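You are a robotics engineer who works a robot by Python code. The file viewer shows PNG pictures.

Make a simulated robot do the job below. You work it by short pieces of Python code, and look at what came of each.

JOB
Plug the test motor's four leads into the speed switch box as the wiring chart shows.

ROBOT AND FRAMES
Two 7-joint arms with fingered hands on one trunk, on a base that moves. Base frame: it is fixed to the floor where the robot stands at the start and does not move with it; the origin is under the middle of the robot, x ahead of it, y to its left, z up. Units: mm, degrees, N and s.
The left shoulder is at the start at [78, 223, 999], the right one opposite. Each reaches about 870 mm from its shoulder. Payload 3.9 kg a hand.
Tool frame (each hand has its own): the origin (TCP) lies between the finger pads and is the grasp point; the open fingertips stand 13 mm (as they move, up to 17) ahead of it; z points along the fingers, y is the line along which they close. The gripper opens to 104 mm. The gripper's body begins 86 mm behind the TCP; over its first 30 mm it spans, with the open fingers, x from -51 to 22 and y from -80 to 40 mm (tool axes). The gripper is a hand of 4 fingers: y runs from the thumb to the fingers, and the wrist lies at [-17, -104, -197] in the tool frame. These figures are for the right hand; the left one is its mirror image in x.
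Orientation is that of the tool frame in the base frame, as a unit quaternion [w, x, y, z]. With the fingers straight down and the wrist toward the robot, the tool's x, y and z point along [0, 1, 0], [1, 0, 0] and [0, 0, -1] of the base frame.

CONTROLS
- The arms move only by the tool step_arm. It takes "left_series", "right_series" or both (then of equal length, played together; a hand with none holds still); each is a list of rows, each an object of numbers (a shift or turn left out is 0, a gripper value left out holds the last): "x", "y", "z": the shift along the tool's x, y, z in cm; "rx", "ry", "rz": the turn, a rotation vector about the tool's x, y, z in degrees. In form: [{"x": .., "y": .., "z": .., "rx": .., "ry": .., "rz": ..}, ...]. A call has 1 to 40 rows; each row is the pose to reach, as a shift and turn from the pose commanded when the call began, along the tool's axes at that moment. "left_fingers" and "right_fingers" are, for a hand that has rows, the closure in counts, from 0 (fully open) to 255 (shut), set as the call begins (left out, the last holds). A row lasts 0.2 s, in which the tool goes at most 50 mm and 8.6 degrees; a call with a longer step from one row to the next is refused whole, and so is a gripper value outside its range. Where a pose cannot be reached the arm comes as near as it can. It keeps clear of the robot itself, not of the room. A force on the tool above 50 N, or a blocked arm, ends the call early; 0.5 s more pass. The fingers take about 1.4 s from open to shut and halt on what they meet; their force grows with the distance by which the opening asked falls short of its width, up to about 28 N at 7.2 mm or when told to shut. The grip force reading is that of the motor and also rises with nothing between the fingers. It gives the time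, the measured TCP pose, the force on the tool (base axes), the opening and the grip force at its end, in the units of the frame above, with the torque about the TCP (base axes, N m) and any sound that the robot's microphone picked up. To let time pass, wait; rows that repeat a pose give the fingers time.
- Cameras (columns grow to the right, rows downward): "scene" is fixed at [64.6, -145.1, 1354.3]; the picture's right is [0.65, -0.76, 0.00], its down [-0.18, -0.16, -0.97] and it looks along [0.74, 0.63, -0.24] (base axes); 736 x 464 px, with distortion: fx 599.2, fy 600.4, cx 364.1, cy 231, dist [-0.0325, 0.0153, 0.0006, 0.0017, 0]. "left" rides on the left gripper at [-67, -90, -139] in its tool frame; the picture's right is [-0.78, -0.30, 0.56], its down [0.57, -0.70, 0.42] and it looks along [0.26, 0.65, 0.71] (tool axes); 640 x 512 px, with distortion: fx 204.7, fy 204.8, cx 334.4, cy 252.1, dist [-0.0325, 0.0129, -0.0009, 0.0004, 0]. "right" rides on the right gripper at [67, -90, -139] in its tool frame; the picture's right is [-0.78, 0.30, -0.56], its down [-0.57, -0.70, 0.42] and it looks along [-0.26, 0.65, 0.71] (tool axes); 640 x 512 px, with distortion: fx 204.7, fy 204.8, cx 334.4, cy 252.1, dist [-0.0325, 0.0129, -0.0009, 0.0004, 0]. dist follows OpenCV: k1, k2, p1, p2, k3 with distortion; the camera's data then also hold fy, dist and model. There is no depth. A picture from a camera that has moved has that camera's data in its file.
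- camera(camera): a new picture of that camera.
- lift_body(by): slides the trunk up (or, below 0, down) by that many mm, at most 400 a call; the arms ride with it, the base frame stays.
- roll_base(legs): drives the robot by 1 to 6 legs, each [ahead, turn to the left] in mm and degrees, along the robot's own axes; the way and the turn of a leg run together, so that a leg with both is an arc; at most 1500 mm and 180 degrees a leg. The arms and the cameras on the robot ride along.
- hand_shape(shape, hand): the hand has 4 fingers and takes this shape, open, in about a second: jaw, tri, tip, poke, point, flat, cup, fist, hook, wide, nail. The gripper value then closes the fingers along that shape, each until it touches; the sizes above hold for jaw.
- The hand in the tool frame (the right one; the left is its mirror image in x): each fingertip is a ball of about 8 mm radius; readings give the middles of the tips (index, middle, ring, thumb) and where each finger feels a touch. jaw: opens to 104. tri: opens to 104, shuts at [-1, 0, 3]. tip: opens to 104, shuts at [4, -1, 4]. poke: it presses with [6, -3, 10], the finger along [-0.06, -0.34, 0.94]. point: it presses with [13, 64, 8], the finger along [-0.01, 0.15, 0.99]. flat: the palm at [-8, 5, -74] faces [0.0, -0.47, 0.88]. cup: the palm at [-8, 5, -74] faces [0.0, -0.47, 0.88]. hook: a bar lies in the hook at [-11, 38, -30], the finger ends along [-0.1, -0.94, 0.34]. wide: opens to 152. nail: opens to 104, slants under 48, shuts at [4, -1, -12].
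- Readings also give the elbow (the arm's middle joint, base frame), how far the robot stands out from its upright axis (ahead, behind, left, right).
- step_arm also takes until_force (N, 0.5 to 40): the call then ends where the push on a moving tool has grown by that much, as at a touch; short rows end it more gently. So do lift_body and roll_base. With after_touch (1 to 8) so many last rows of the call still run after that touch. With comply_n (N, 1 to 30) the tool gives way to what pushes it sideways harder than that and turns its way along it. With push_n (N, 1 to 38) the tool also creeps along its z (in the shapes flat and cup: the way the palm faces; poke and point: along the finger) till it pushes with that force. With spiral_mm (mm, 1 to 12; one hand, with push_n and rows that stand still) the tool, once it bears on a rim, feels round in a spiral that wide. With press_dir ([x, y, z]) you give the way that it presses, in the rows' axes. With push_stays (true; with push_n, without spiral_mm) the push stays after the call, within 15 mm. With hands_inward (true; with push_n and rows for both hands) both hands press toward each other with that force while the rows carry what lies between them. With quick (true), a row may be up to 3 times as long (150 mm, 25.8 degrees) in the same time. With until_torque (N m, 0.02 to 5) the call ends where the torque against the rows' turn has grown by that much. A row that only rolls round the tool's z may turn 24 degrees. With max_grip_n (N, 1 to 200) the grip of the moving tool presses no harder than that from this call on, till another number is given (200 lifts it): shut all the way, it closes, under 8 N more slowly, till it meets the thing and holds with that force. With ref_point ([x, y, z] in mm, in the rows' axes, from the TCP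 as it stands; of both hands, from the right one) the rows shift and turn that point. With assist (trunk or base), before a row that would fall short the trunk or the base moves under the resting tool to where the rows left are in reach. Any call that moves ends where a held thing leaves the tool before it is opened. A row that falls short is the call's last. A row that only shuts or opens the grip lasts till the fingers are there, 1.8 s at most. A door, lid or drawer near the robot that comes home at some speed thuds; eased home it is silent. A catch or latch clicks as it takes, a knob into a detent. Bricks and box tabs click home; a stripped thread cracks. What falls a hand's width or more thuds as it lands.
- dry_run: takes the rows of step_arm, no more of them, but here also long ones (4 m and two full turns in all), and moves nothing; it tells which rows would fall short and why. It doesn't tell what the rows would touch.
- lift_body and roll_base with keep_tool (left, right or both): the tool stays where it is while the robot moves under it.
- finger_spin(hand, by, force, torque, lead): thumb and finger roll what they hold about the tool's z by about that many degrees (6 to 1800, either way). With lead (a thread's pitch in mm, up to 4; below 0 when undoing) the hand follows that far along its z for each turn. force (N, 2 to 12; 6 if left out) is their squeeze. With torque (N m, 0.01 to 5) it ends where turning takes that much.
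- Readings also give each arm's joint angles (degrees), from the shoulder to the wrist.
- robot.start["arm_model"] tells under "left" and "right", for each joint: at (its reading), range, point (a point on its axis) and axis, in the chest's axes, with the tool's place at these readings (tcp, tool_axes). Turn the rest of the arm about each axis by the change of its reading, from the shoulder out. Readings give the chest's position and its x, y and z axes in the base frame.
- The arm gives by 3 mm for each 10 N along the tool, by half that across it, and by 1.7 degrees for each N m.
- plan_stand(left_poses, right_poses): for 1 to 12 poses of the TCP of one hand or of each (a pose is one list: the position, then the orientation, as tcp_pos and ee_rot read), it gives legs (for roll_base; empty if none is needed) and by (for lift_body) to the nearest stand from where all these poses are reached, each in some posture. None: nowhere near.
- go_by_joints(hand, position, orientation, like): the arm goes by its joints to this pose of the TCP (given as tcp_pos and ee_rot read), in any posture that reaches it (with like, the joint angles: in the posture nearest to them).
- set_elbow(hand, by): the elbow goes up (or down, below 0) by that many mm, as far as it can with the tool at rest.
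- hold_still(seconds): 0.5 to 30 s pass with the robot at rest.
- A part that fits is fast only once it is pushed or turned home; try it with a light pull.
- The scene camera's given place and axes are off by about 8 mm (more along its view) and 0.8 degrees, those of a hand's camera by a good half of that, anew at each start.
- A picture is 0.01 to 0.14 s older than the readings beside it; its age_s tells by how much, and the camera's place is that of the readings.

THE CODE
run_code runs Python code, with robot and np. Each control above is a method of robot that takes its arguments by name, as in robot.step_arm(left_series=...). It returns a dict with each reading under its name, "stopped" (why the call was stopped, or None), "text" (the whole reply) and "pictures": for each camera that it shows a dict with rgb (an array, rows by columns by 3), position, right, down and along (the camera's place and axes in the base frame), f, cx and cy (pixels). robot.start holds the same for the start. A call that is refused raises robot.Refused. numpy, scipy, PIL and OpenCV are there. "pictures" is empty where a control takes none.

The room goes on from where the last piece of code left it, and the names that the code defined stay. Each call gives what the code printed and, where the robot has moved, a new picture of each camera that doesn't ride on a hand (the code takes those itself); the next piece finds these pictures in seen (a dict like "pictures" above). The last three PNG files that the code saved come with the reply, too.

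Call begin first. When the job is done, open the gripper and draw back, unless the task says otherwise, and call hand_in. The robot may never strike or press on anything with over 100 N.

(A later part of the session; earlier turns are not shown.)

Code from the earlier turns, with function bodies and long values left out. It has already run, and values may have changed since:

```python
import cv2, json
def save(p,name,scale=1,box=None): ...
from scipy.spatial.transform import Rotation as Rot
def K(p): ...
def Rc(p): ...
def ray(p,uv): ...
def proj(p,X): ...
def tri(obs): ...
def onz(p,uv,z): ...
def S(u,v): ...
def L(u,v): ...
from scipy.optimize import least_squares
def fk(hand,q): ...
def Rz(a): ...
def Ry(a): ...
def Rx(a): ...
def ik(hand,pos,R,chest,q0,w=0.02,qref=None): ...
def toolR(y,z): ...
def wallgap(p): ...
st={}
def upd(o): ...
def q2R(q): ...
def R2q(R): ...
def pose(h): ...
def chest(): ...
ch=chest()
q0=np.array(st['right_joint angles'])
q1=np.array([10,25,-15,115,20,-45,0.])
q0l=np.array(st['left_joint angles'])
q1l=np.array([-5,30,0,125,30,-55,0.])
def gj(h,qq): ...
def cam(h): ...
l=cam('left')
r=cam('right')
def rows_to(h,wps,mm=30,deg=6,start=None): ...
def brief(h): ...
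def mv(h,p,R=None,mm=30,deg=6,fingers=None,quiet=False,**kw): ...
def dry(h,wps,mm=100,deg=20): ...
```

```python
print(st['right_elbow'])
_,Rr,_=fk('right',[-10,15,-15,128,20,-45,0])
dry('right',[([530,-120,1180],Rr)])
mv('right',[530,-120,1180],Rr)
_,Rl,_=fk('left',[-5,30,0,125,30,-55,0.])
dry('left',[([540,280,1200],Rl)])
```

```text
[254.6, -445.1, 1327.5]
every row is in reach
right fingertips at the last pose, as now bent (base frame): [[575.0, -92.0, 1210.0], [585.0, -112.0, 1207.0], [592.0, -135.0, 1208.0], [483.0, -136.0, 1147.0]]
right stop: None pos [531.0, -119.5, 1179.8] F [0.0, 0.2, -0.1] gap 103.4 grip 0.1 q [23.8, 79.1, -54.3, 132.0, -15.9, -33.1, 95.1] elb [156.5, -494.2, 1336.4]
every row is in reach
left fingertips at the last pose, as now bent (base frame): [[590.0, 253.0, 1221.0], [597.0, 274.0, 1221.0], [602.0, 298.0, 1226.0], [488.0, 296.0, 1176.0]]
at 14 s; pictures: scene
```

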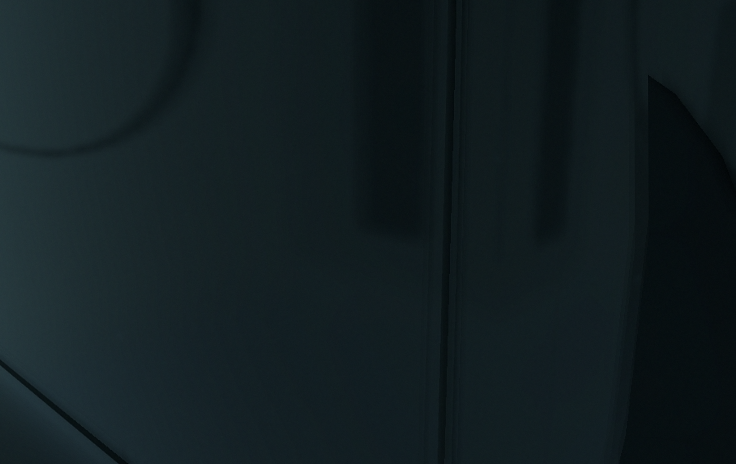

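```python
mv('left',[540,280,1200],Rl)
o=upd(robot.set_elbow(hand='right',by=-200));brief('right')
o=upd(robot.set_elbow(hand='left',by=-150));brief('left')
mv('right',[530,-160,1200],Rr)
mv('right',[530,-120,1180],Rr)
print(st['stands out'])
```

```text
left stop: None pos [540.2, 281.6, 1200.1] F [0.5, -0.5, 0.1] gap 103.5 grip 0.0 q [-6.8, 52.9, -0.9, 135.2, 33.6, -53.9, 22.2] elb [70.2, 454.4, 1220.2]
right stop: None pos [530.7, -119.7, 1180.0] F [0.6, 0.7, 0.4] gap 103.4 grip 0.0 q [-3.3, 32.2, -21.6, 135.4, 12.2, -48.2, 25.0] elb [78.8, -368.1, 1143.7]
left stop: None pos [540.9, 281.3, 1200.2] F [-0.1, -0.4, 0.2] gap 103.5 grip 0.1 q [3.9, 6.7, 10.0, 134.3, 23.3, -79.7, -14.3] elb [118.2, 260.8, 1113.6]
right stop: None pos [529.0, -162.0, 1199.9] F [0.2, 0.4, 0.2] gap 103.4 grip 0.0 q [-4.7, 38.7, -13.7, 138.2, 23.1, -48.4, 24.0] elb [75.2, -398.6, 1163.6]
right stop: None pos [530.9, -118.3, 1179.8] F [0.1, -0.3, 0.0] gap 103.4 grip 0.1 q [-2.5, 32.1, -22.1, 135.4, 12.1, -49.2, 26.0] elb [83.2, -364.8, 1147.6]
[613.0, 235.0, 378.0, 442.0]
at 23 s; pictures: scene
```

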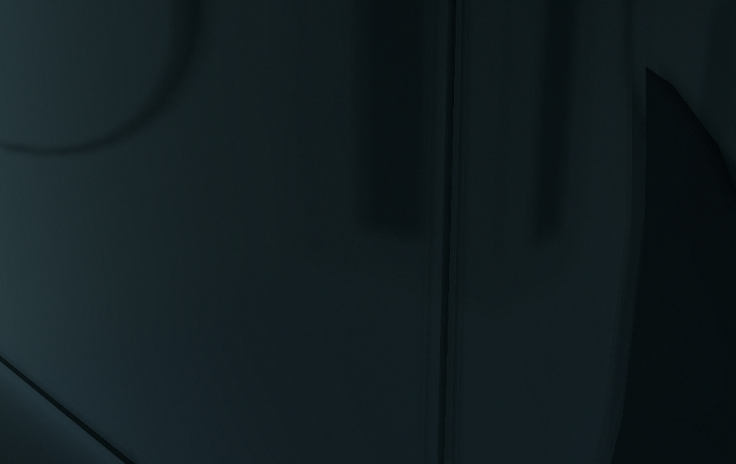

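```python
o=upd(robot.roll_base(legs=[[0,-79],[407*np.radians(79),79]]));print(o['stopped'],st['robot x, y, heading'])
l=cam('left');r=cam('right')
save(l,'b.png',1.5);save(r,'c.png',1.5)
```

```text
None [403.5, -340.5, -0.8]
at 31 s; pictures: scene, b.png, c.png
```

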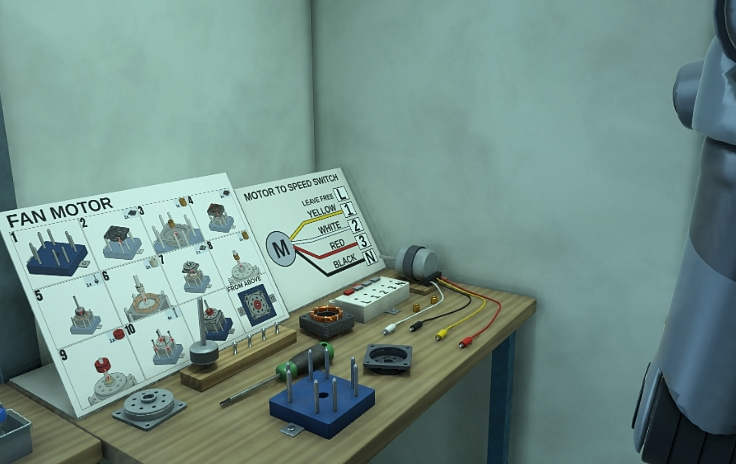

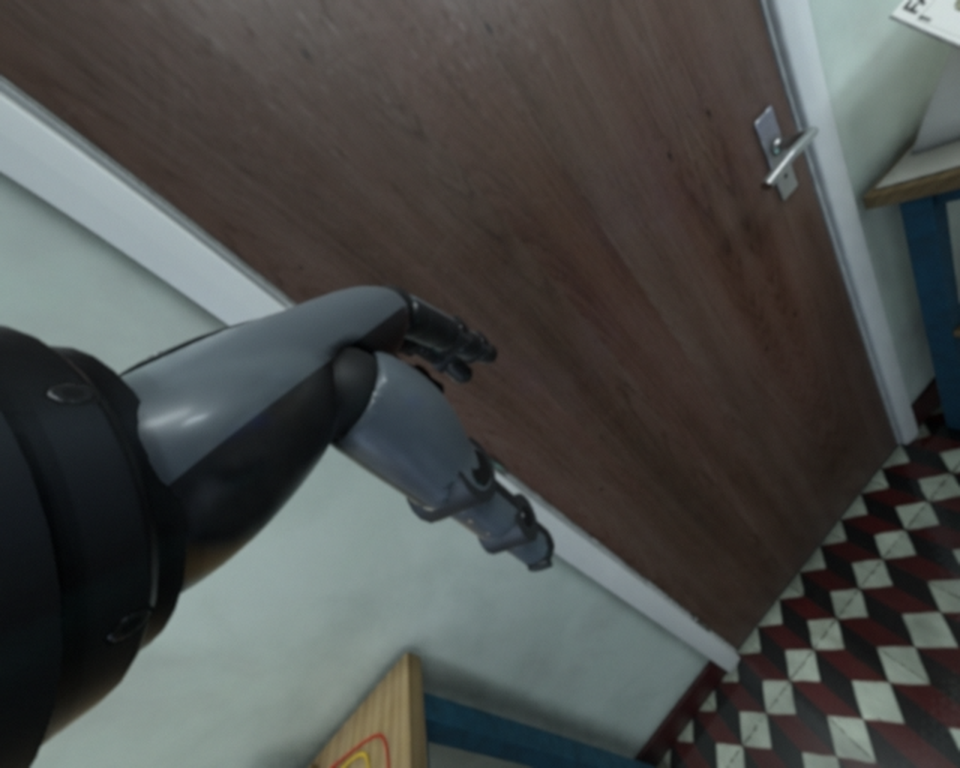

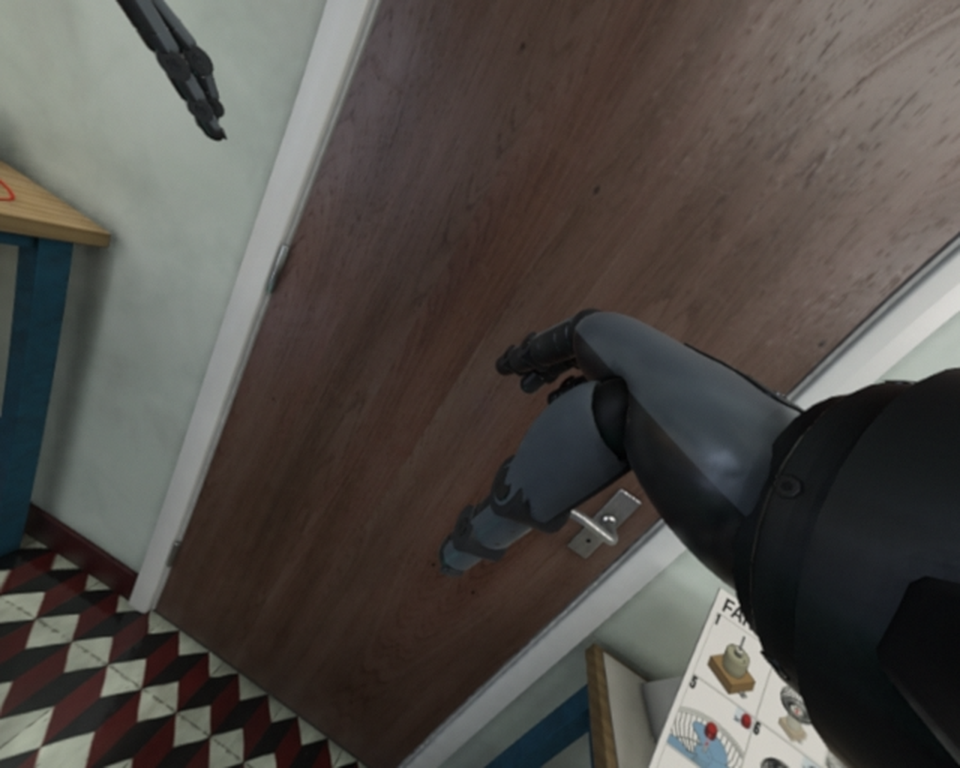

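```python
o=upd(robot.roll_base(legs=[[195*np.radians(88),88]]));print(o['text'])
l=cam('left');r=cam('right')
save(l,'b.png',1.5);save(r,'c.png',1.5)
```

```text
time_s: 35.2
left_tcp_pos: [330.6, 394.0, 1199.4]
left_ee_rot: [0.003, 0.149, 0.968, 0.204]
left_ft_force: [-0.1, -0.4, 0.6]
left_wrist_torque: [0.02, 0.02, 0.02]
left_finger_gap: 103.5
left_grip_force: 0.1
left_shape: jaw
left_fingertips: [[-12.6, 59.0, 3.3], [10.8, 59.7, 4.4], [35.5, 60.4, -0.5], [0.6, -60.1, 1.2]]
left_joint angles: [3.8, 6.9, 9.9, 134.3, 23.3, -79.6, -14.1]
left_elbow: [340.0, -28.2, 1111.8]
right_tcp_pos: [730.4, 377.0, 1177.8]
right_ee_rot: [-0.103, -0.165, 0.946, 0.26]
right_ft_force: [-0.1, 0.2, 0.7]
right_wrist_torque: [-0.02, 0.03, -0.01]
right_finger_gap: 103.4
right_grip_force: 0.0
right_shape: jaw
right_fingertips: [[12.5, 59.6, 2.7], [-10.6, 60.7, 4.5], [-34.5, 60.1, -0.1], [0.5, -59.9, 1.7]]
right_joint angles: [-2.6, 32.1, -22.2, 135.3, 12.0, -49.0, 25.9]
right_elbow: [968.4, -77.2, 1142.6]
trunk travel left (down, up): [-850.0, 90.0]
robot x, y, heading: [598.4, -151.4, 88.6]
stands out: [613.0, 235.0, 379.0, 441.0]
chest position: [600.0, -152.1, 1396.6]
chest axes: [[0.023, 0.9997, -0.0005], [-0.9997, 0.023, -0.0003], [-0.0002, 0.0005, 1.0]]
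cut short: leg 1
at 35 s; pictures: scene, b.png, c.png
```

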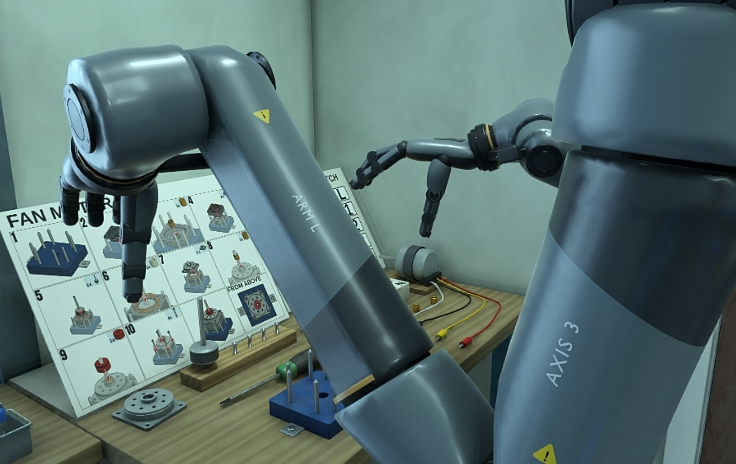

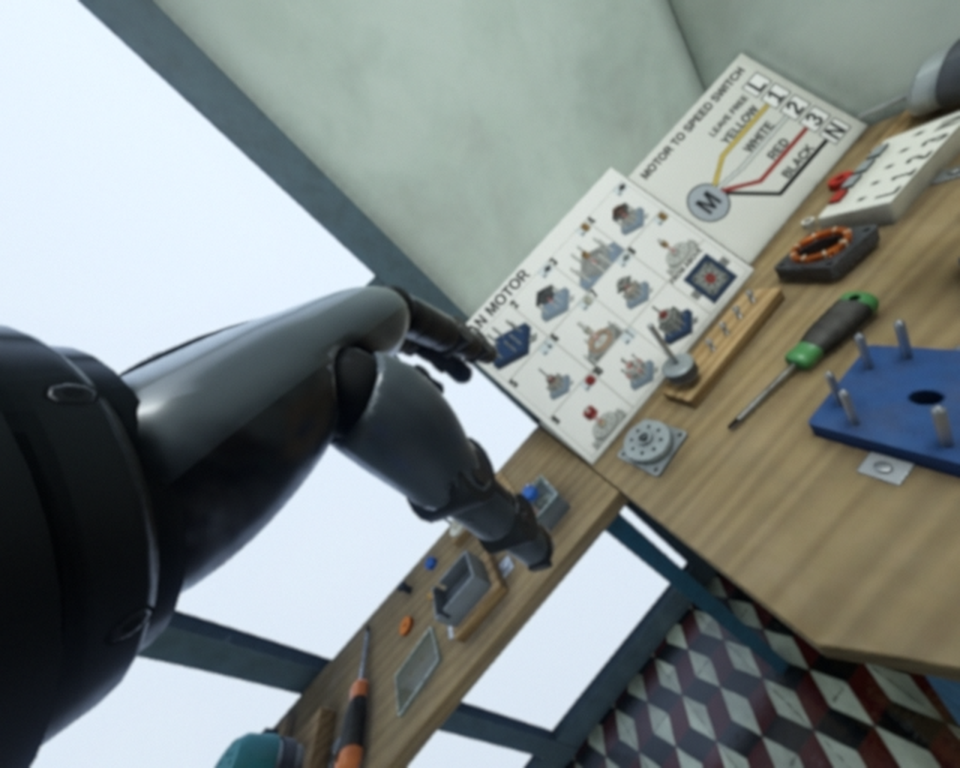

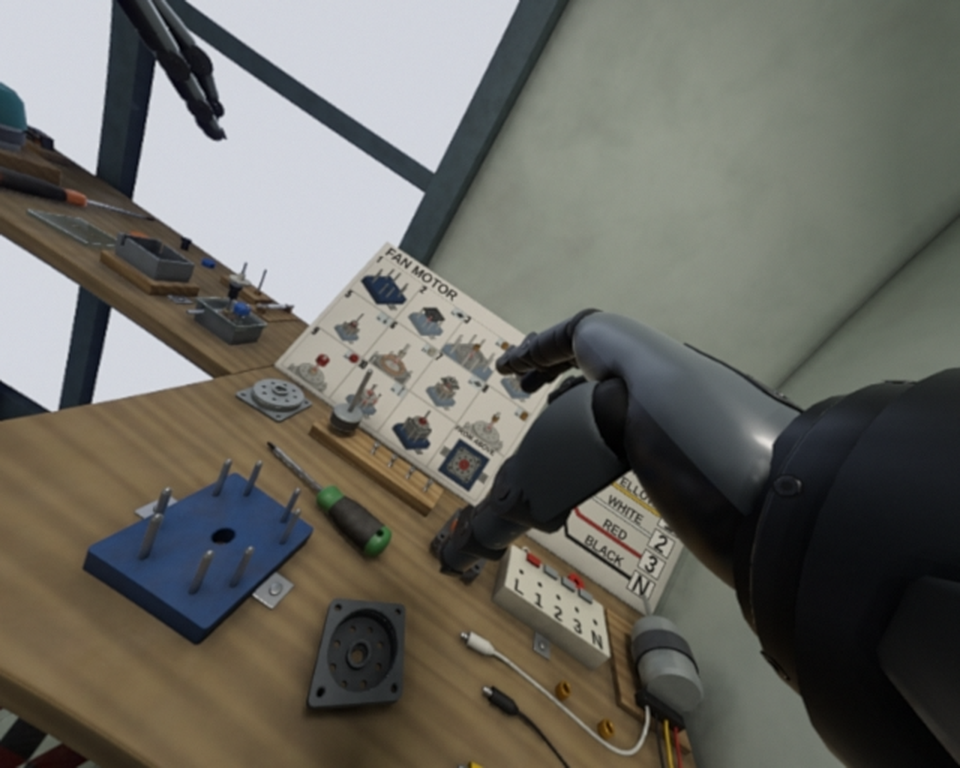

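```python
print(st['stopped'])
o=upd(robot.hand_shape(shape='nail',hand='right'));print(st['right_fingertips'],st['right_finger_gap'])
Rd=toolR([0,1,0],[0,0,-1])
views=[]
def snap(h,tag=None):
    o=robot.camera(camera=h);p=o['pictures'][h]
    upd({k:v for k,v in o.items() if k not in('stopped','text')})
    p['hand']=h;p['tcp']=pose(h);p['tag']=tag;views.append(p);return p
mv('right',[900,470,1130],Rd)
p=snap('right');save(p,'a.png',2)
print(st['right_fingertips'],st['stands out'])
```

```text
None
[[11.9, 57.9, 3.0], [-11.4, -3.3, -44.3], [-30.3, -6.7, -48.2], [0.5, -59.9, 1.7]] 98.1
right stop: None pos [899.7, 467.8, 1131.1] F [0.3, 0.0, 1.0] gap 98.0 grip 0.1 q [22.4, 40.7, -15.5, 105.6, 31.0, -78.1, 27.8] elb [1002.2, 45.8, 1205.7]
[[11.9, 57.9, 3.0], [-10.9, -4.0, -45.6], [-30.2, -6.7, -53.8], [0.5, -59.9, 1.7]] [694.0, 235.0, 378.0, 475.0]
at 38 s; pictures: scene, a.png
```

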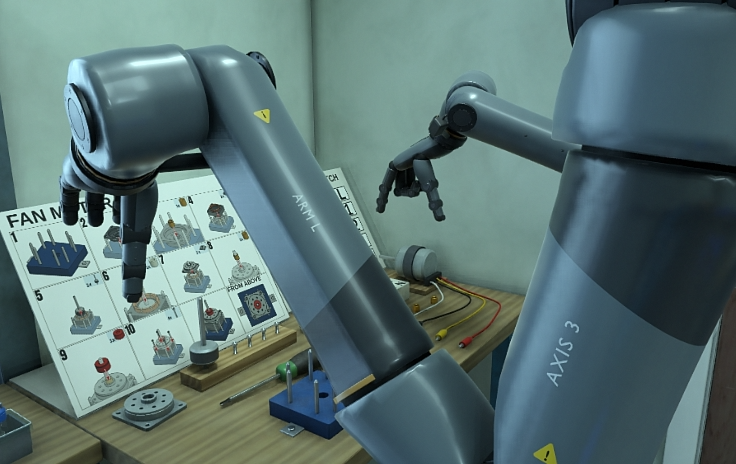

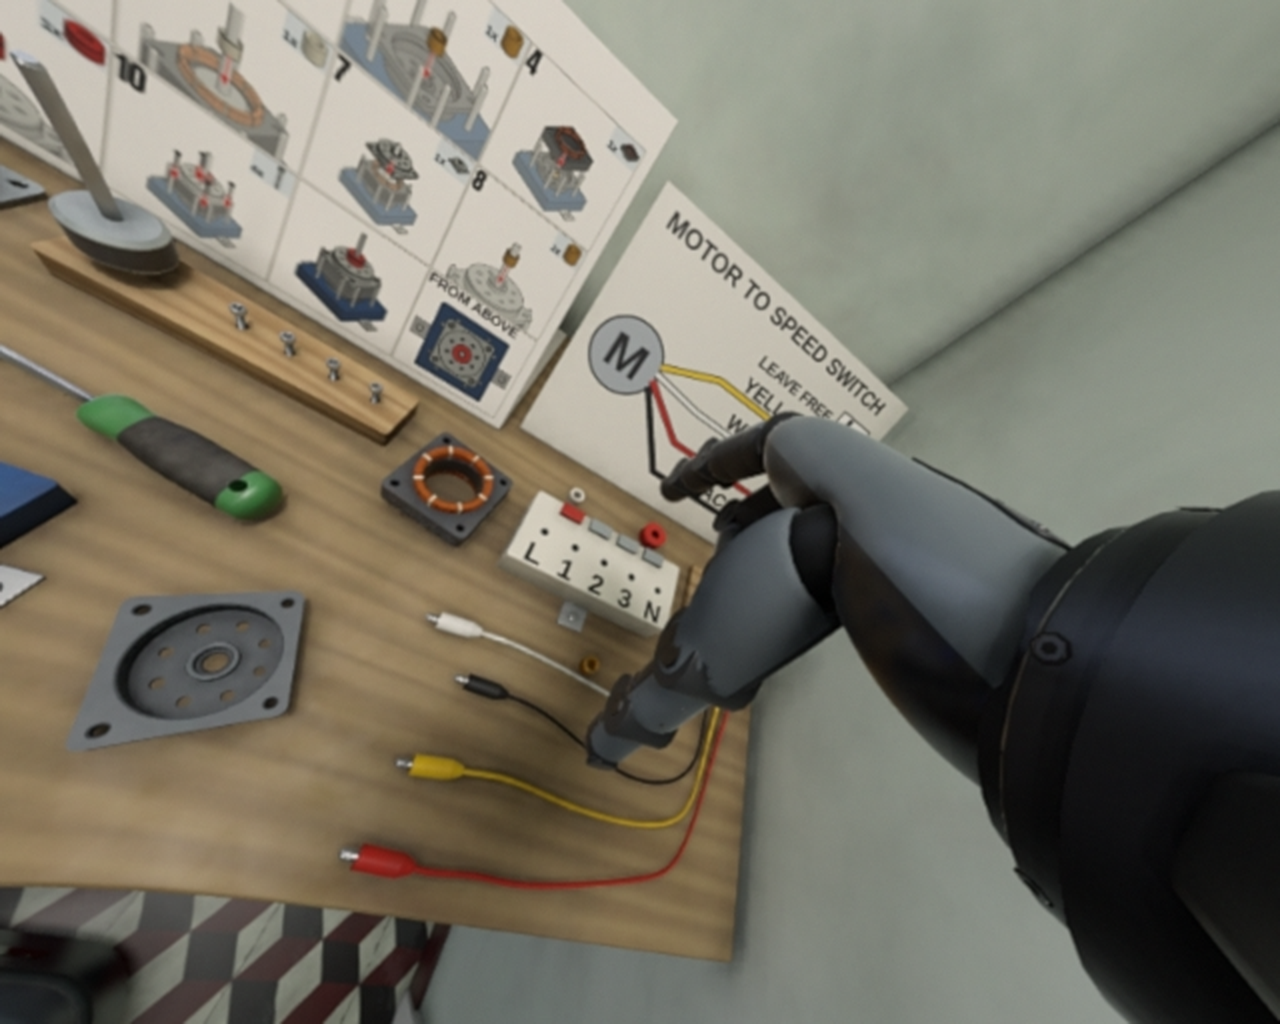

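```python
def ortho(p,z,x0,x1,y0,y1,s=3,grid=20):
    xs=np.arange(x0,x1,1/s);ys=np.arange(y1,y0,-1/s)
    X,Y=np.meshgrid(xs,ys);P=np.c_[X.ravel(),Y.ravel(),np.full(X.size,z)]
    uv=proj_fast(p,P).reshape(X.shape+(2,)).astype(np.float32)
    im=cv2.remap(p['rgb'],uv[...,0],uv[...,1],cv2.INTER_CUBIC)
    if grid:
        for x in np.arange(np.ceil(x0/grid)*grid,x1,grid):
            u=int(round((x-x0)*s));cv2.line(im,(u,0),(u,8),(0,255,255),1);cv2.putText(im,str(int(x)),(u-12,20),0,0.4,(0,255,255),1)
            for y in np.arange(np.ceil(y0/grid)*grid,y1,grid):
                v=int(round((y1-y)*s));cv2.circle(im,(u,v),1,(0,255,255),-1)
        for y in np.arange(np.ceil(y0/grid)*grid,y1,grid):
            v=int(round((y1-y)*s));cv2.putText(im,str(int(y)),(0,v+4),0,0.4,(0,255,255),1)
    return im
def proj_fast(p,P):
    c=(np.atleast_2d(P)-p['position'])@Rc(p);z=np.where(c[:,2]>1,c[:,2],1e-3)
    x=np.clip(c[:,0]/z,-5,5);y=np.clip(c[:,1]/z,-5,5);k1,k2,p1,p2,k3=p['dist'];r2=x*x+y*y;f=1+k1*r2+k2*r2*r2
    xd=x*f+2*p1*x*y+p2*(r2+2*x*x);yd=y*f+p1*(r2+2*y*y)+2*p2*x*y
    return np.c_[p['f']*xd+p['cx'],p['fy']*yd+p['cy']]
mv('right',[920,450,1020],Rd)
p=snap('right');save(p,'a.png',2)
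mv('right',[940,500,1080],Ry(-15)@Rd)
p=snap('right');save(p,'b.png',2)
mv('right',[900,540,1060],Ry(-40)@Rd)
p=snap('right');save(p,'c.png',2)
```

```text
right stop: None pos [920.3, 451.0, 1021.1] F [-0.2, -0.1, 0.3] gap 98.0 grip 0.1 q [13.3, 38.3, -18.4, 98.8, 25.7, -63.6, 25.3] elb [993.9, 2.5, 1178.3]
right stop: None pos [939.8, 499.8, 1080.5] F [0.3, -0.3, -0.2] gap 98.0 grip 0.1 q [26.6, 39.6, -24.5, 92.5, 18.4, -72.5, 24.0] elb [989.7, 62.3, 1209.4]
right stop: None pos [899.2, 538.2, 1058.6] F [-0.5, -0.5, -0.1] gap 98.0 grip 0.0 q [39.5, 29.6, -43.5, 72.9, -3.5, -76.2, 29.4] elb [928.7, 120.4, 1217.0]
at 42 s; pictures: scene, a.png, b.png, c.png
```

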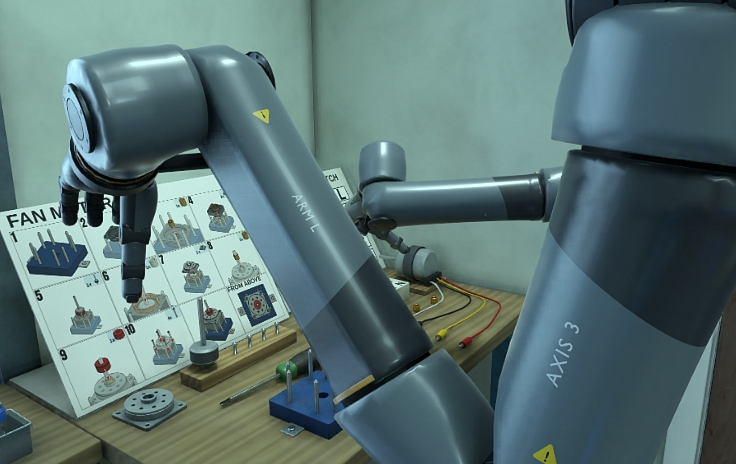

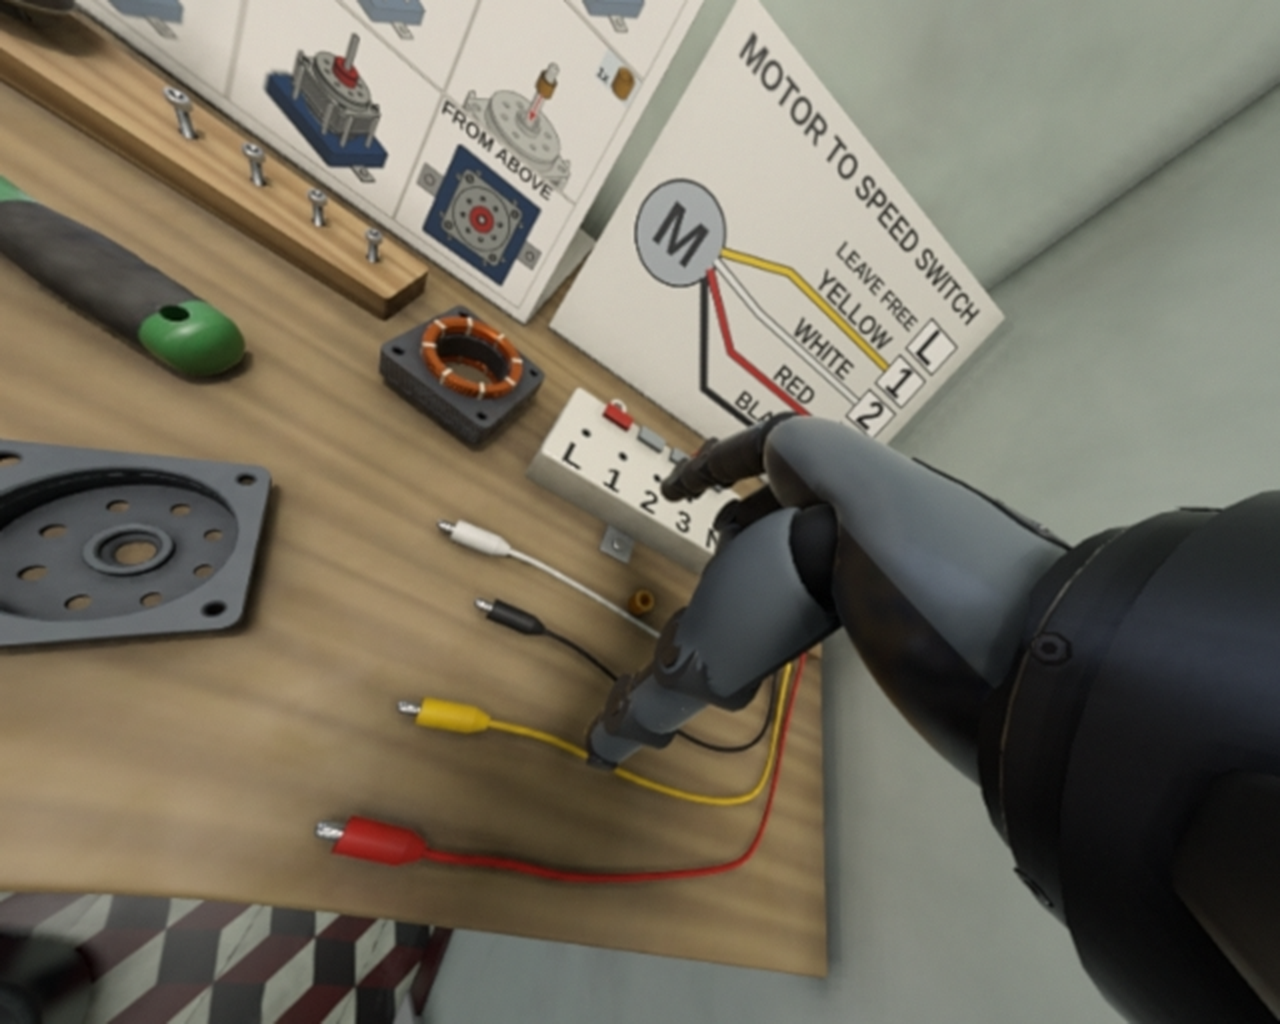

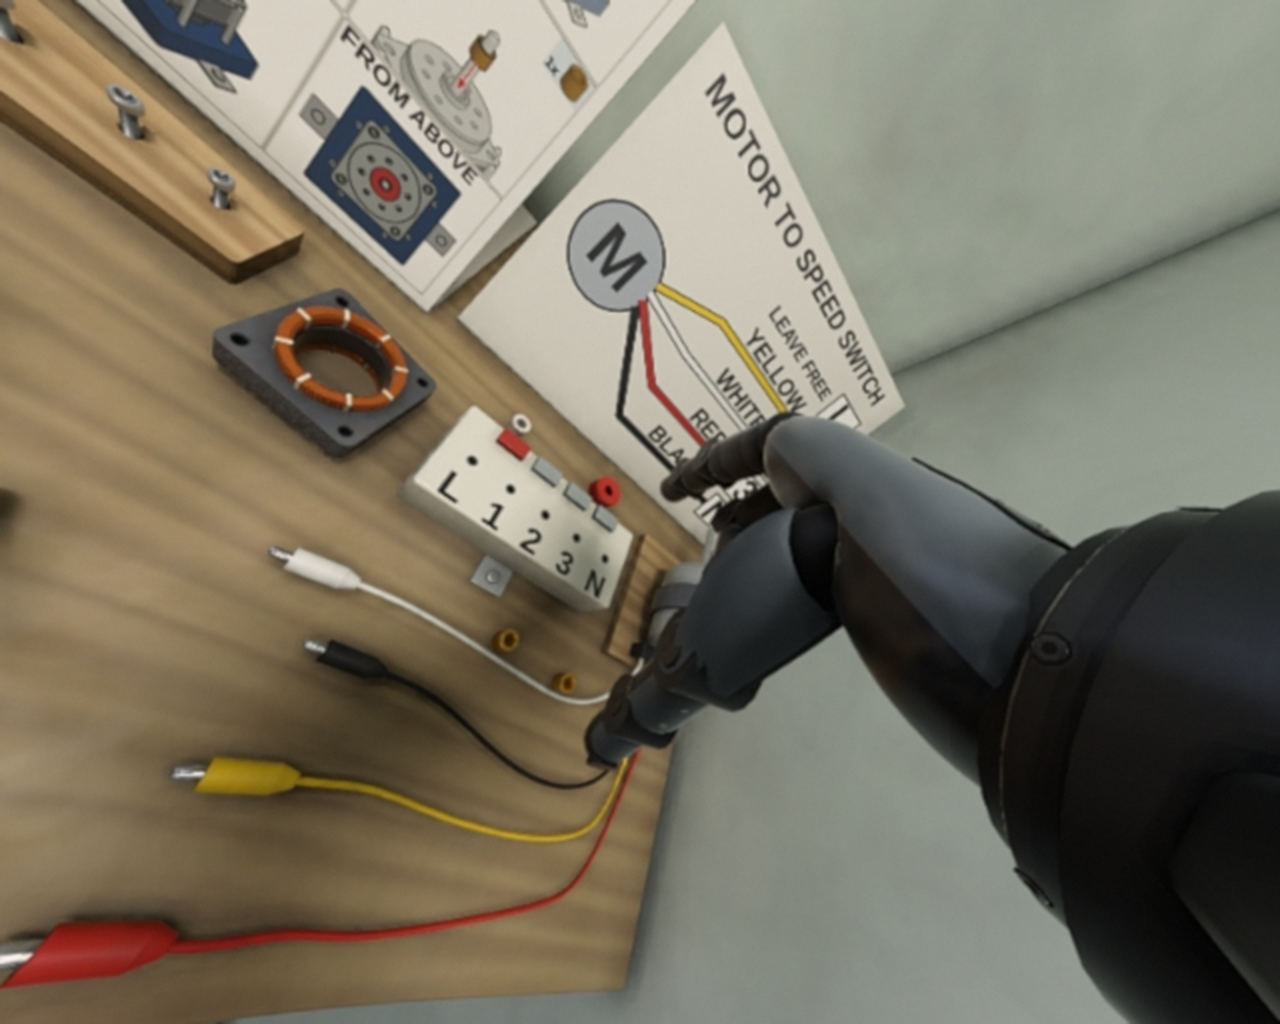

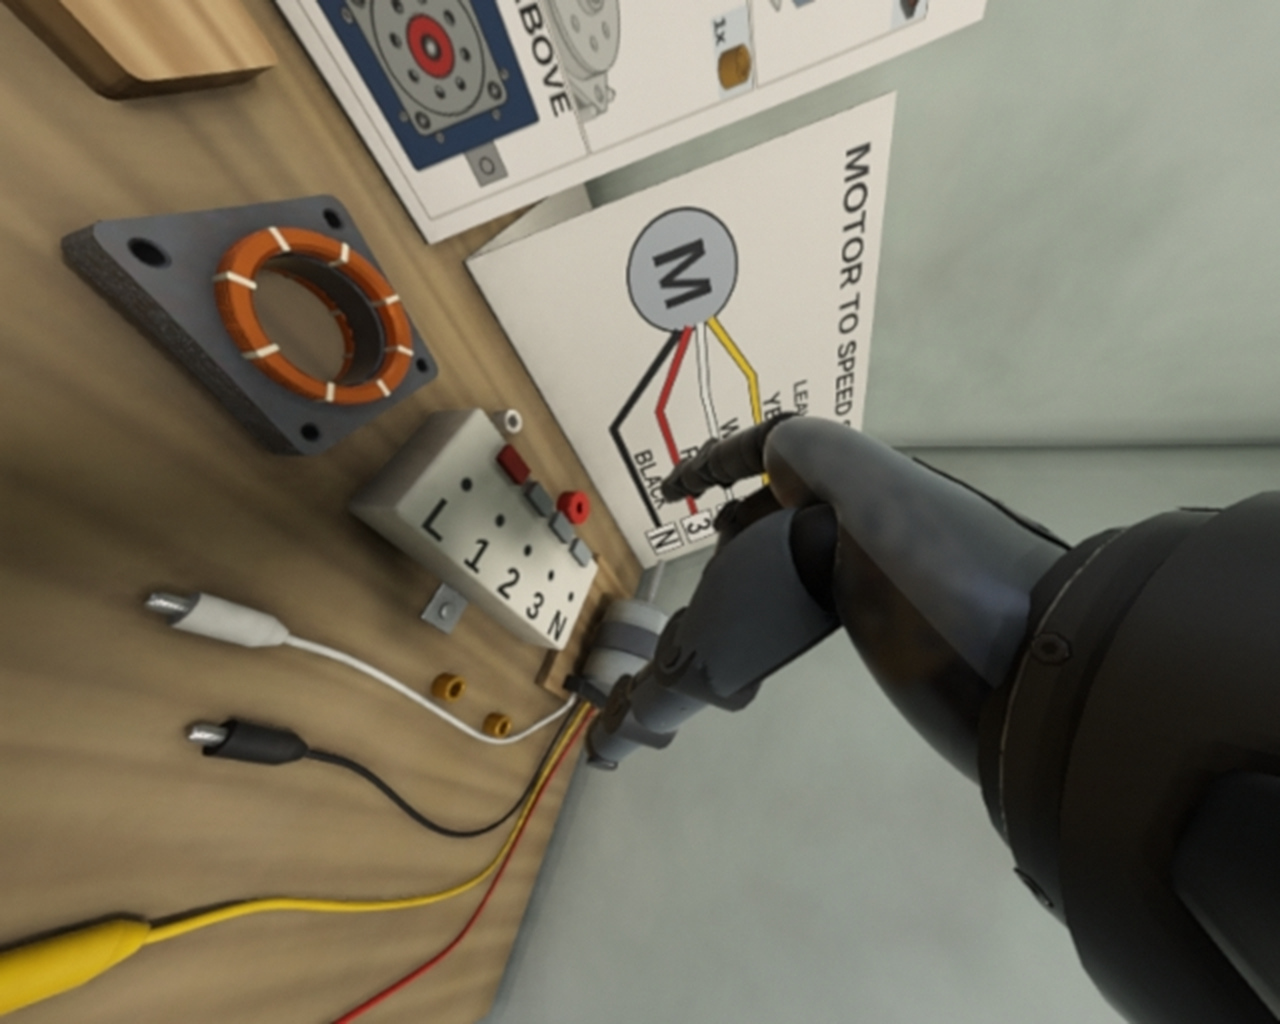

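```python
mv('right',[900,480,1090],Rz(-35)@Rd)
p=snap('right');save(p,'a.png',2)
mv('right',[900,530,1070],Rz(40)@Ry(-20)@Rd)
p=snap('right');save(p,'b.png',2)
mv('right',[940,540,1080],Rx(-15)@Ry(-15)@Rd)
p=snap('right');save(p,'c.png',2)
```

```text
right stop: None pos [900.2, 482.1, 1090.0] F [-0.5, 1.0, 0.0] gap 98.0 grip 0.0 q [25.4, 26.6, -19.2, 94.1, 2.7, -87.7, 56.7] elb [934.2, 70.1, 1175.0]
right stop: None pos [902.6, 530.8, 1069.4] F [0.5, 0.6, -0.5] gap 98.0 grip 0.1 q [30.9, 45.1, -29.1, 88.6, 44.7, -55.3, -17.5] elb [1007.0, 76.8, 1234.3]
right stop: None pos [937.8, 539.5, 1080.1] F [-0.5, -0.7, 0.4] gap 98.0 grip 0.0 q [46.5, 35.5, -31.8, 67.0, 32.1, -79.3, 15.8] elb [951.3, 141.6, 1263.7]
at 49 s; pictures: scene, a.png, b.png, c.png
```

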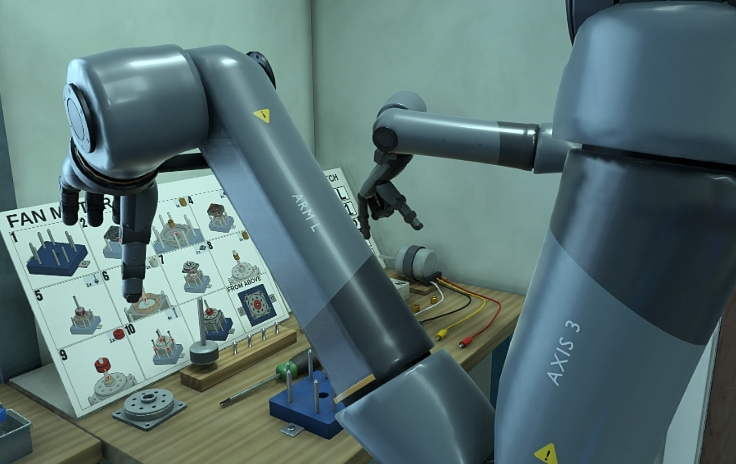

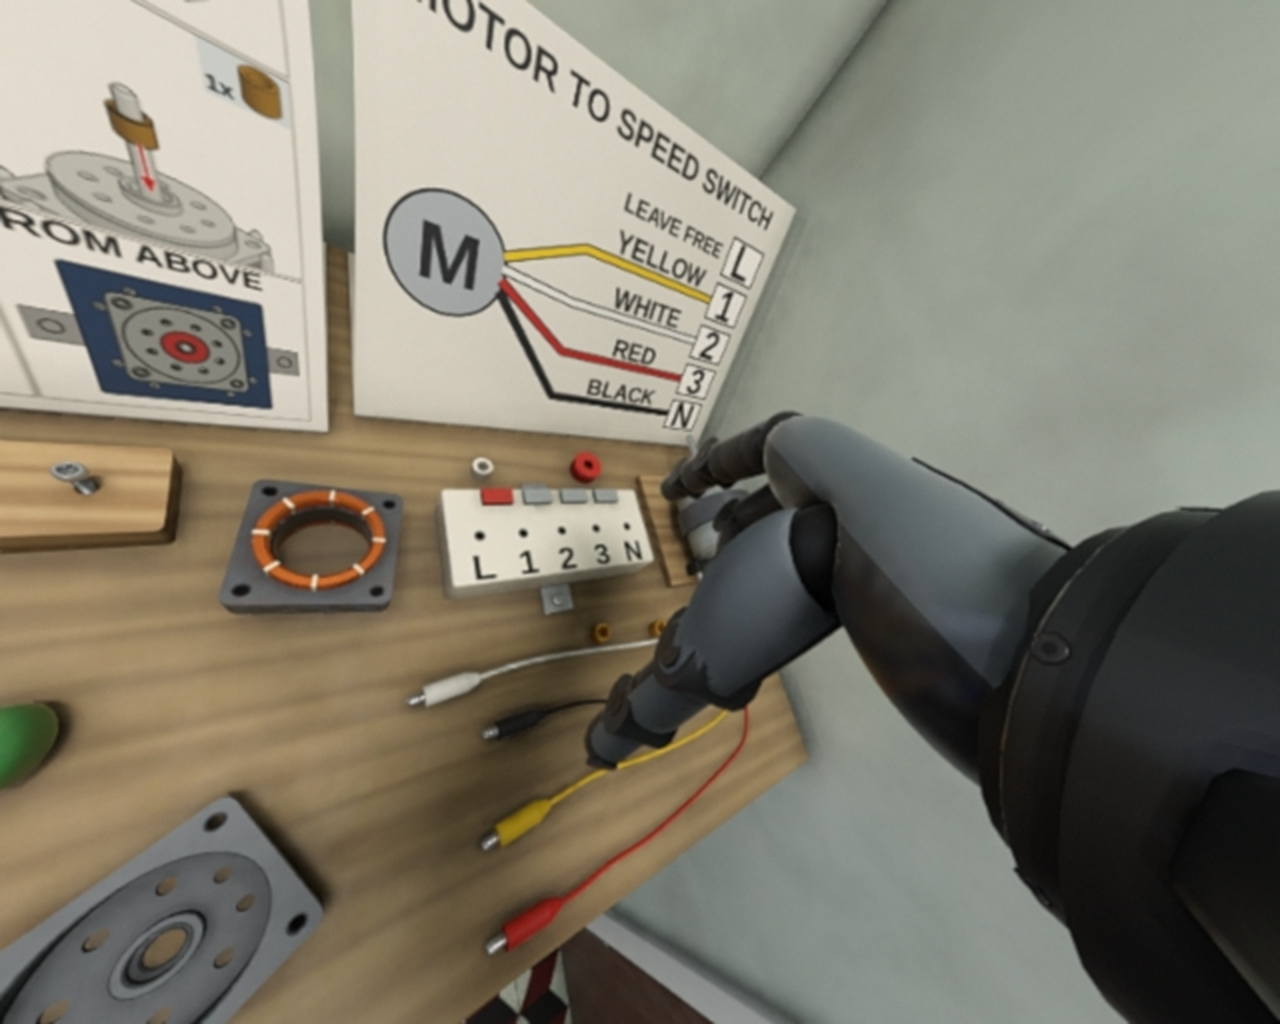

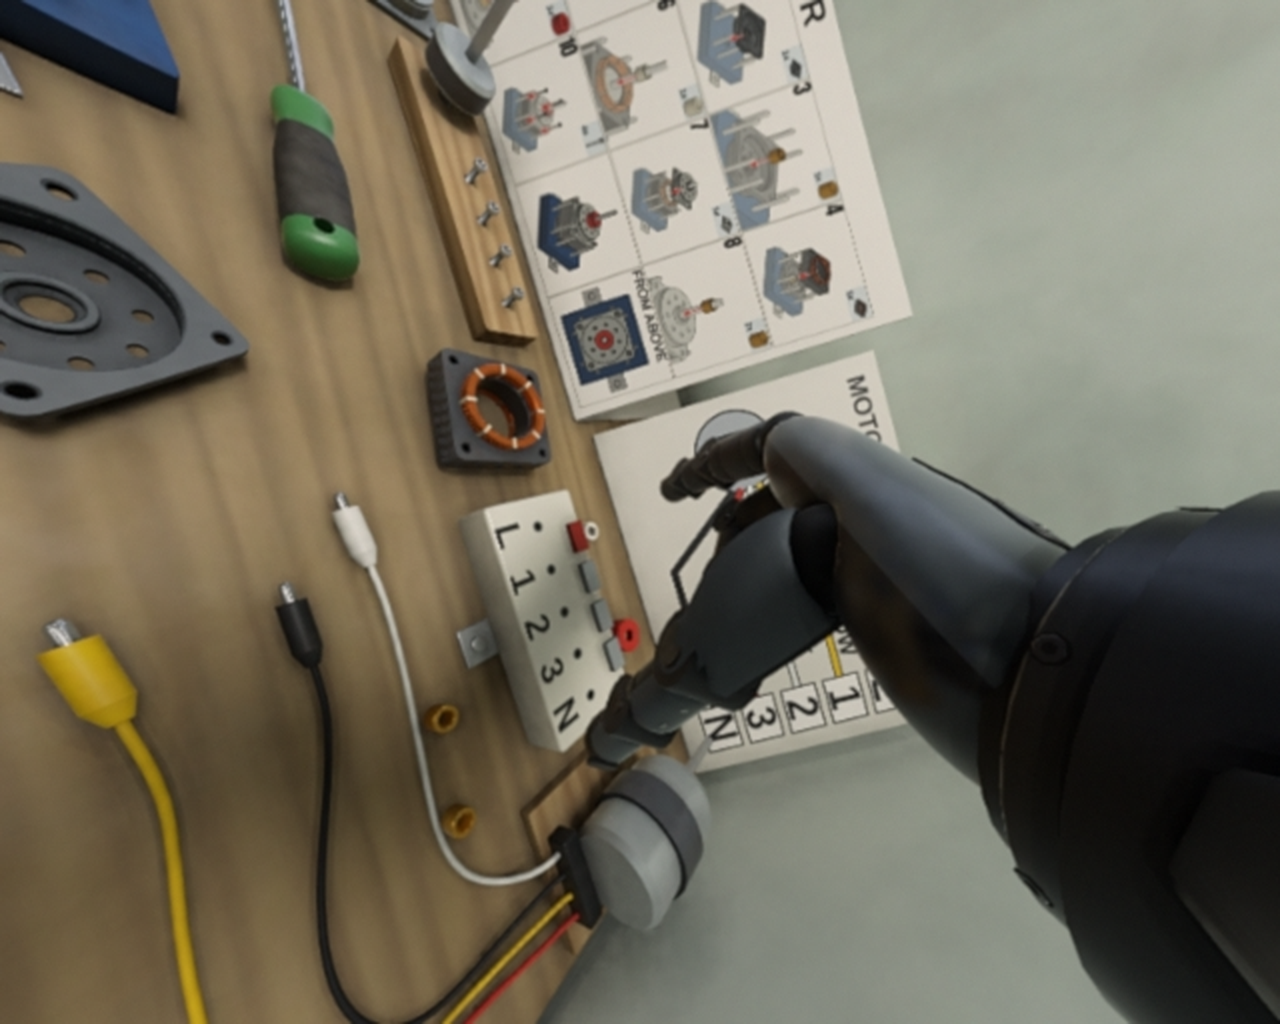

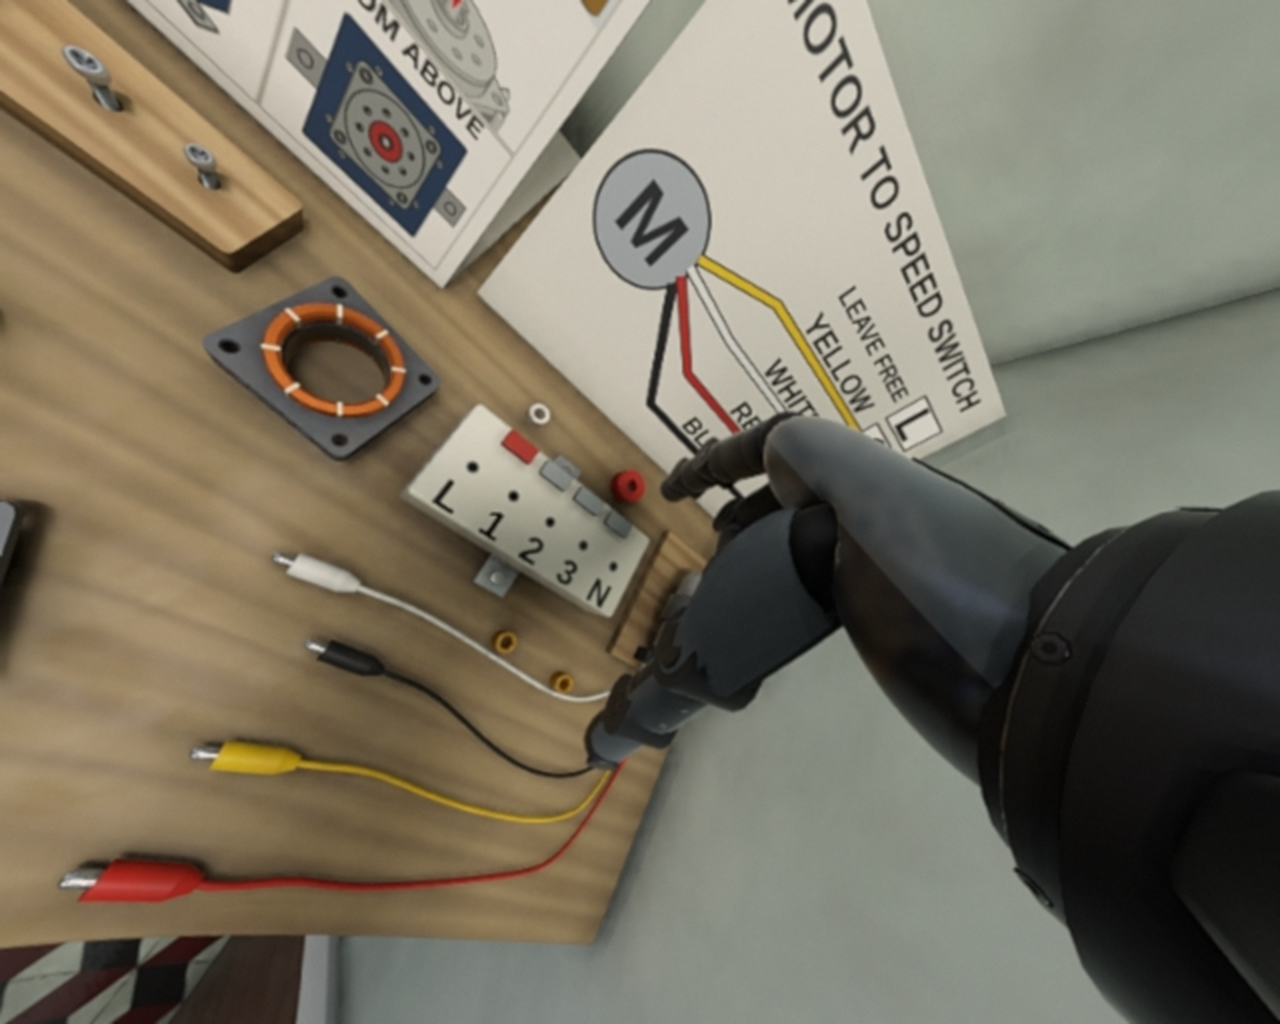

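```python
obs={
0:dict(L=(544,531),s1=(575,547),s2=(604,563),s3=(631,577),N=(658,591),A=(391,487),B=(447,441),C=(503,484),D=(457,529),sd=(237,485),h1=(287,603),h2=(271,703),dot=(462,354),cc=(521,427),tc=(731,961)),
1:dict(L=(586,432),s1=(623,456),A=(399,351),B=(463,312),C=(533,375),D=(482,416),sd=(174,313),h1=(246,479),h2=(213,608),dot=(482,219),cc=(551,328),tc=(826,976)),
2:dict(L=(472,460),s1=(510,489),s2=(545,514),s3=(576,538),N=(605,559),A=(239,340),B=(342,298),C=(425,383),D=(345,431),dot=(385,184),cc=(458,319),tc=(626,989)),
3:dict(L=(467,484),s1=(500,520),s2=(528,550),s3=(551,575),N=(571,597),A=(146,252),B=(333,218),C=(422,366),D=(310,432),dot=(431,46),cc=(467,261)),
4:dict(L=(480,535),s1=(523,533),s2=(562,530),s3=(596,528),N=(627,526),A=(240,590),B=(270,491),C=(390,505),D=(376,591),h1=(216,821),h2=(297,923),dot=(186,347),cc=(355,414),tc=(807,757)),
5:dict(L=(538,526),s1=(551,569),s2=(565,611),s3=(578,653),N=(590,694),A=(455,360),D=(466,447),sd=(326,227),h1=(222,338),h2=(20,391),dot=(604,340),cc=(594,435)),
6:dict(L=(473,467),s1=(514,496),s2=(550,522),s3=(583,545),N=(613,566),A=(229,346),B=(339,292),C=(425,380),D=(339,440),dot=(386,142),cc=(478,294),tc=(594,943))}
def o2(uv,s=2): return (np.array(uv,float)+0.5)/s-0.5
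def blob(p,uv,rad=4):
    g=p['rgb'].astype(float).mean(2);uv=np.array(uv,float)
    for _ in range(3):
        u,v=int(round(uv[0])),int(round(uv[1]));w=g[v-rad:v+rad+1,u-rad:u+rad+1]
        yy,xx=np.mgrid[v-rad:v+rad+1,u-rad:u+rad+1]
        bg=np.percentile(w,60);d=np.clip(bg-w-0.25*(bg-w.min()),0,None)*(((xx-uv[0])**2+(yy-uv[1])**2)<=rad*rad)
        uv=np.array([(d*xx).sum(),(d*yy).sum()])/d.sum()
    return uv
SOCK=['L','s1','s2','s3','N']
O=[]
for vi,d in obs.items():
    for n,uv in d.items():
        uv=o2(uv)
        if n in SOCK:
            u2=blob(views[vi],uv);uv=u2;sg=0.2
        else: sg=0.6
        O.append((vi,n,uv,sg))
mount={'right':np.zeros(6),'left':np.zeros(6)}
def cor(p,m=None,dp=None):
    if m is None: m=mount[p['hand']]
    q=dict(p);Rt=p['tcp'][1];Rd_=Rt@Rot.from_rotvec(np.radians(m[3:])).as_matrix()@Rt.T
    pos=np.array(p['position'])+Rt@m[:3];C=Rd_@Rc(p)
    if dp is not None:
        Rp=Rot.from_rotvec(np.radians(dp[3:])).as_matrix();pos=p['tcp'][0]+Rp@(pos-p['tcp'][0])+dp[:3];C=Rp@C
    q['position']=pos;q['right'],q['down'],q['along']=C.T;return q
def BA(O,hands=('right',),sp=0.3,sr=0.08):
    names=sorted({o[1] for o in O});vis=sorted({o[0] for o in O})
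    X0=[tri([(cor(views[o[0]]),o[2]) for o in O if o[1]==n])[0] for n in names]
    nh=6*len(hands);nv=6*len(vis)
    x0=np.r_[np.concatenate([mount[h] for h in hands]),np.zeros(nv),np.ravel(X0)]
    byv={v:[o for o in O if o[0]==v] for v in vis}
    def f(x):
        M=dict(mount);M.update({h:x[6*i:6*i+6] for i,h in enumerate(hands)});D=x[nh:nh+nv].reshape(-1,6);X=x[nh+nv:].reshape(-1,3);r=[]
        for j,v in enumerate(vis):
            c=cor(views[v],M[views[v]['hand']],D[j]);oo=byv[v]
            r.append(((proj_fast(c,X[[names.index(o[1]) for o in oo]])-np.array([o[2] for o in oo]))/np.array([o[3] for o in oo])[:,None]).ravel())
        r.append((D/np.array([sp]*3+[sr]*3)).ravel());r.append(x[:nh]/np.tile([4,4,4,.5,.5,.5],len(hands)))
        return np.concatenate(r)
    res=least_squares(f,x0,loss='soft_l1');x=res.x
    cov=np.linalg.inv(res.jac.T@res.jac)
    for i,h in enumerate(hands): mount[h]=x[6*i:6*i+6];print(h,np.round(mount[h],2).tolist(),np.round(np.sqrt(np.diag(cov))[6*i:6*i+6],2).tolist())
    print('rms',np.sqrt(np.mean(res.fun**2)));print(np.round(x[nh:nh+nv].reshape(-1,6),2).tolist())
    return dict(zip(names,x[nh+nv:].reshape(-1,3)))
PT=BA(O)
for k,v in PT.items(): print(k,v)
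```

```text
right [-0.2, -2.13, -5.3, -0.63, -0.53, 0.05] [1.34, 0.92, 1.35, 0.16, 0.2, 0.26]
rms 0.8150930556928146
[[-0.07, 0.08, -0.1, -0.01, 0.03, -0.01], [0.05, -0.28, 0.12, -0.03, -0.03, 0.02], [-0.18, 0.17, -0.12, 0.07, 0.15, 0.02], [-0.29, -0.07, -0.41, -0.02, 0.02, -0.01], [0.08, 0.11, 0.07, 0.02, -0.01, 0.01], [0.01, 0.34, 1.77, 0.05, -0.01, -0.0], [1.17, -0.78, -0.03, -0.04, -0.08, -0.01]]
A [745.9 528.1 950.7]
B [749.1 584.1 952.8]
C [806.3 581.7 950.5]
D [802.6 524.9 951.1]
L [857.9 558.8 958.9]
N [976.7 572.2 958.4]
cc [782.2 664.1 927.2]
dot [707.6 660.7 967. ]
h1 [752.3 428.7 940.9]
h2 [783.9 381.6 940.4]
s1 [887.6 562.2 958.7]
s2 [917.3 565.5 958.5]
s3 [946.9 568.8 958.5]
sd [683.4 472.8 949.3]
tc [1169.   345.4  918.3]
at 49 s; pictures: none, as the robot has not moved
```

```python
pl={'red':{'tip':{0:(341,855),1:(317,829),4:(488,950),6:(61,883)},'neck':{0:(417,868),1:(428,853),2:(178,945),4:(563,902),6:(205,886)}},
'yellow':{'tip':{0:(397,763),1:(399,706),2:(173,773),4:(483,847),5:(55,621),6:(192,754)},'neck':{0:(465,772),1:(491,723),2:(300,781),3:(149,935),4:(552,801),5:(121,726),6:(301,764)}},
'black':{'tip':{0:(457,679),1:(476,603),2:(305,646),3:(187,732),4:(484,737),5:(284,583),6:(307,645)},'neck':{0:(509,695),1:(545,631),2:(387,675),3:(307,753),4:(546,712),5:(314,667),6:(385,671)}},
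'white':{'tip':{0:(428,617),1:(439,525),2:(269,551),3:(146,600),4:(408,704),5:(339,493),6:(274,557)},'neck':{0:(482,632),1:(511,552),2:(361,585),3:(289,639),4:(481,677),5:(372,568),6:(360,588)}}}
PL={}
for c,d in pl.items():
    a,ea=tri([(cor(views[v]),o2(uv)) for v,uv in d['tip'].items()]);b,eb=tri([(cor(views[v]),o2(uv)) for v,uv in d['neck'].items()])
    PL[c]=(a,b);print(c,a,b,np.linalg.norm(a-b),np.degrees(np.arctan2(*(b-a)[1::-1])),max(ea),max(eb))
save(ortho(cor(views[1]),926,800,1160,310,620,3.3),'a.png')
save(ortho(cor(views[6]),926,800,1160,310,620,3.3),'b.png')
save(np.vstack([ortho(cor(views[1]),926,850,930,325,365,12,10),ortho(cor(views[6]),926,850,930,325,365,12,10)]),'c.png')
```

```text
red [862.8 334.  929. ] [905.1 338.2 929.3] 42.47221915197468 5.65199529918927 1.0 1.2
yellow [861.5 379.5 929. ] [902.5 389.1 929.6] 42.0988763764303 13.270757703424493 0.8 1.2
black [863.9 435.9 927.9] [904.3 441.5 929.5] 40.816672175355095 7.866354577376911 1.6 1.8
white [822.6 462.8 928.4] [863.2 471.4 930.1] 41.535459039138864 11.858204335849264 1.4 1.7
at 49 s; pictures: a.png, b.png, c.png
```

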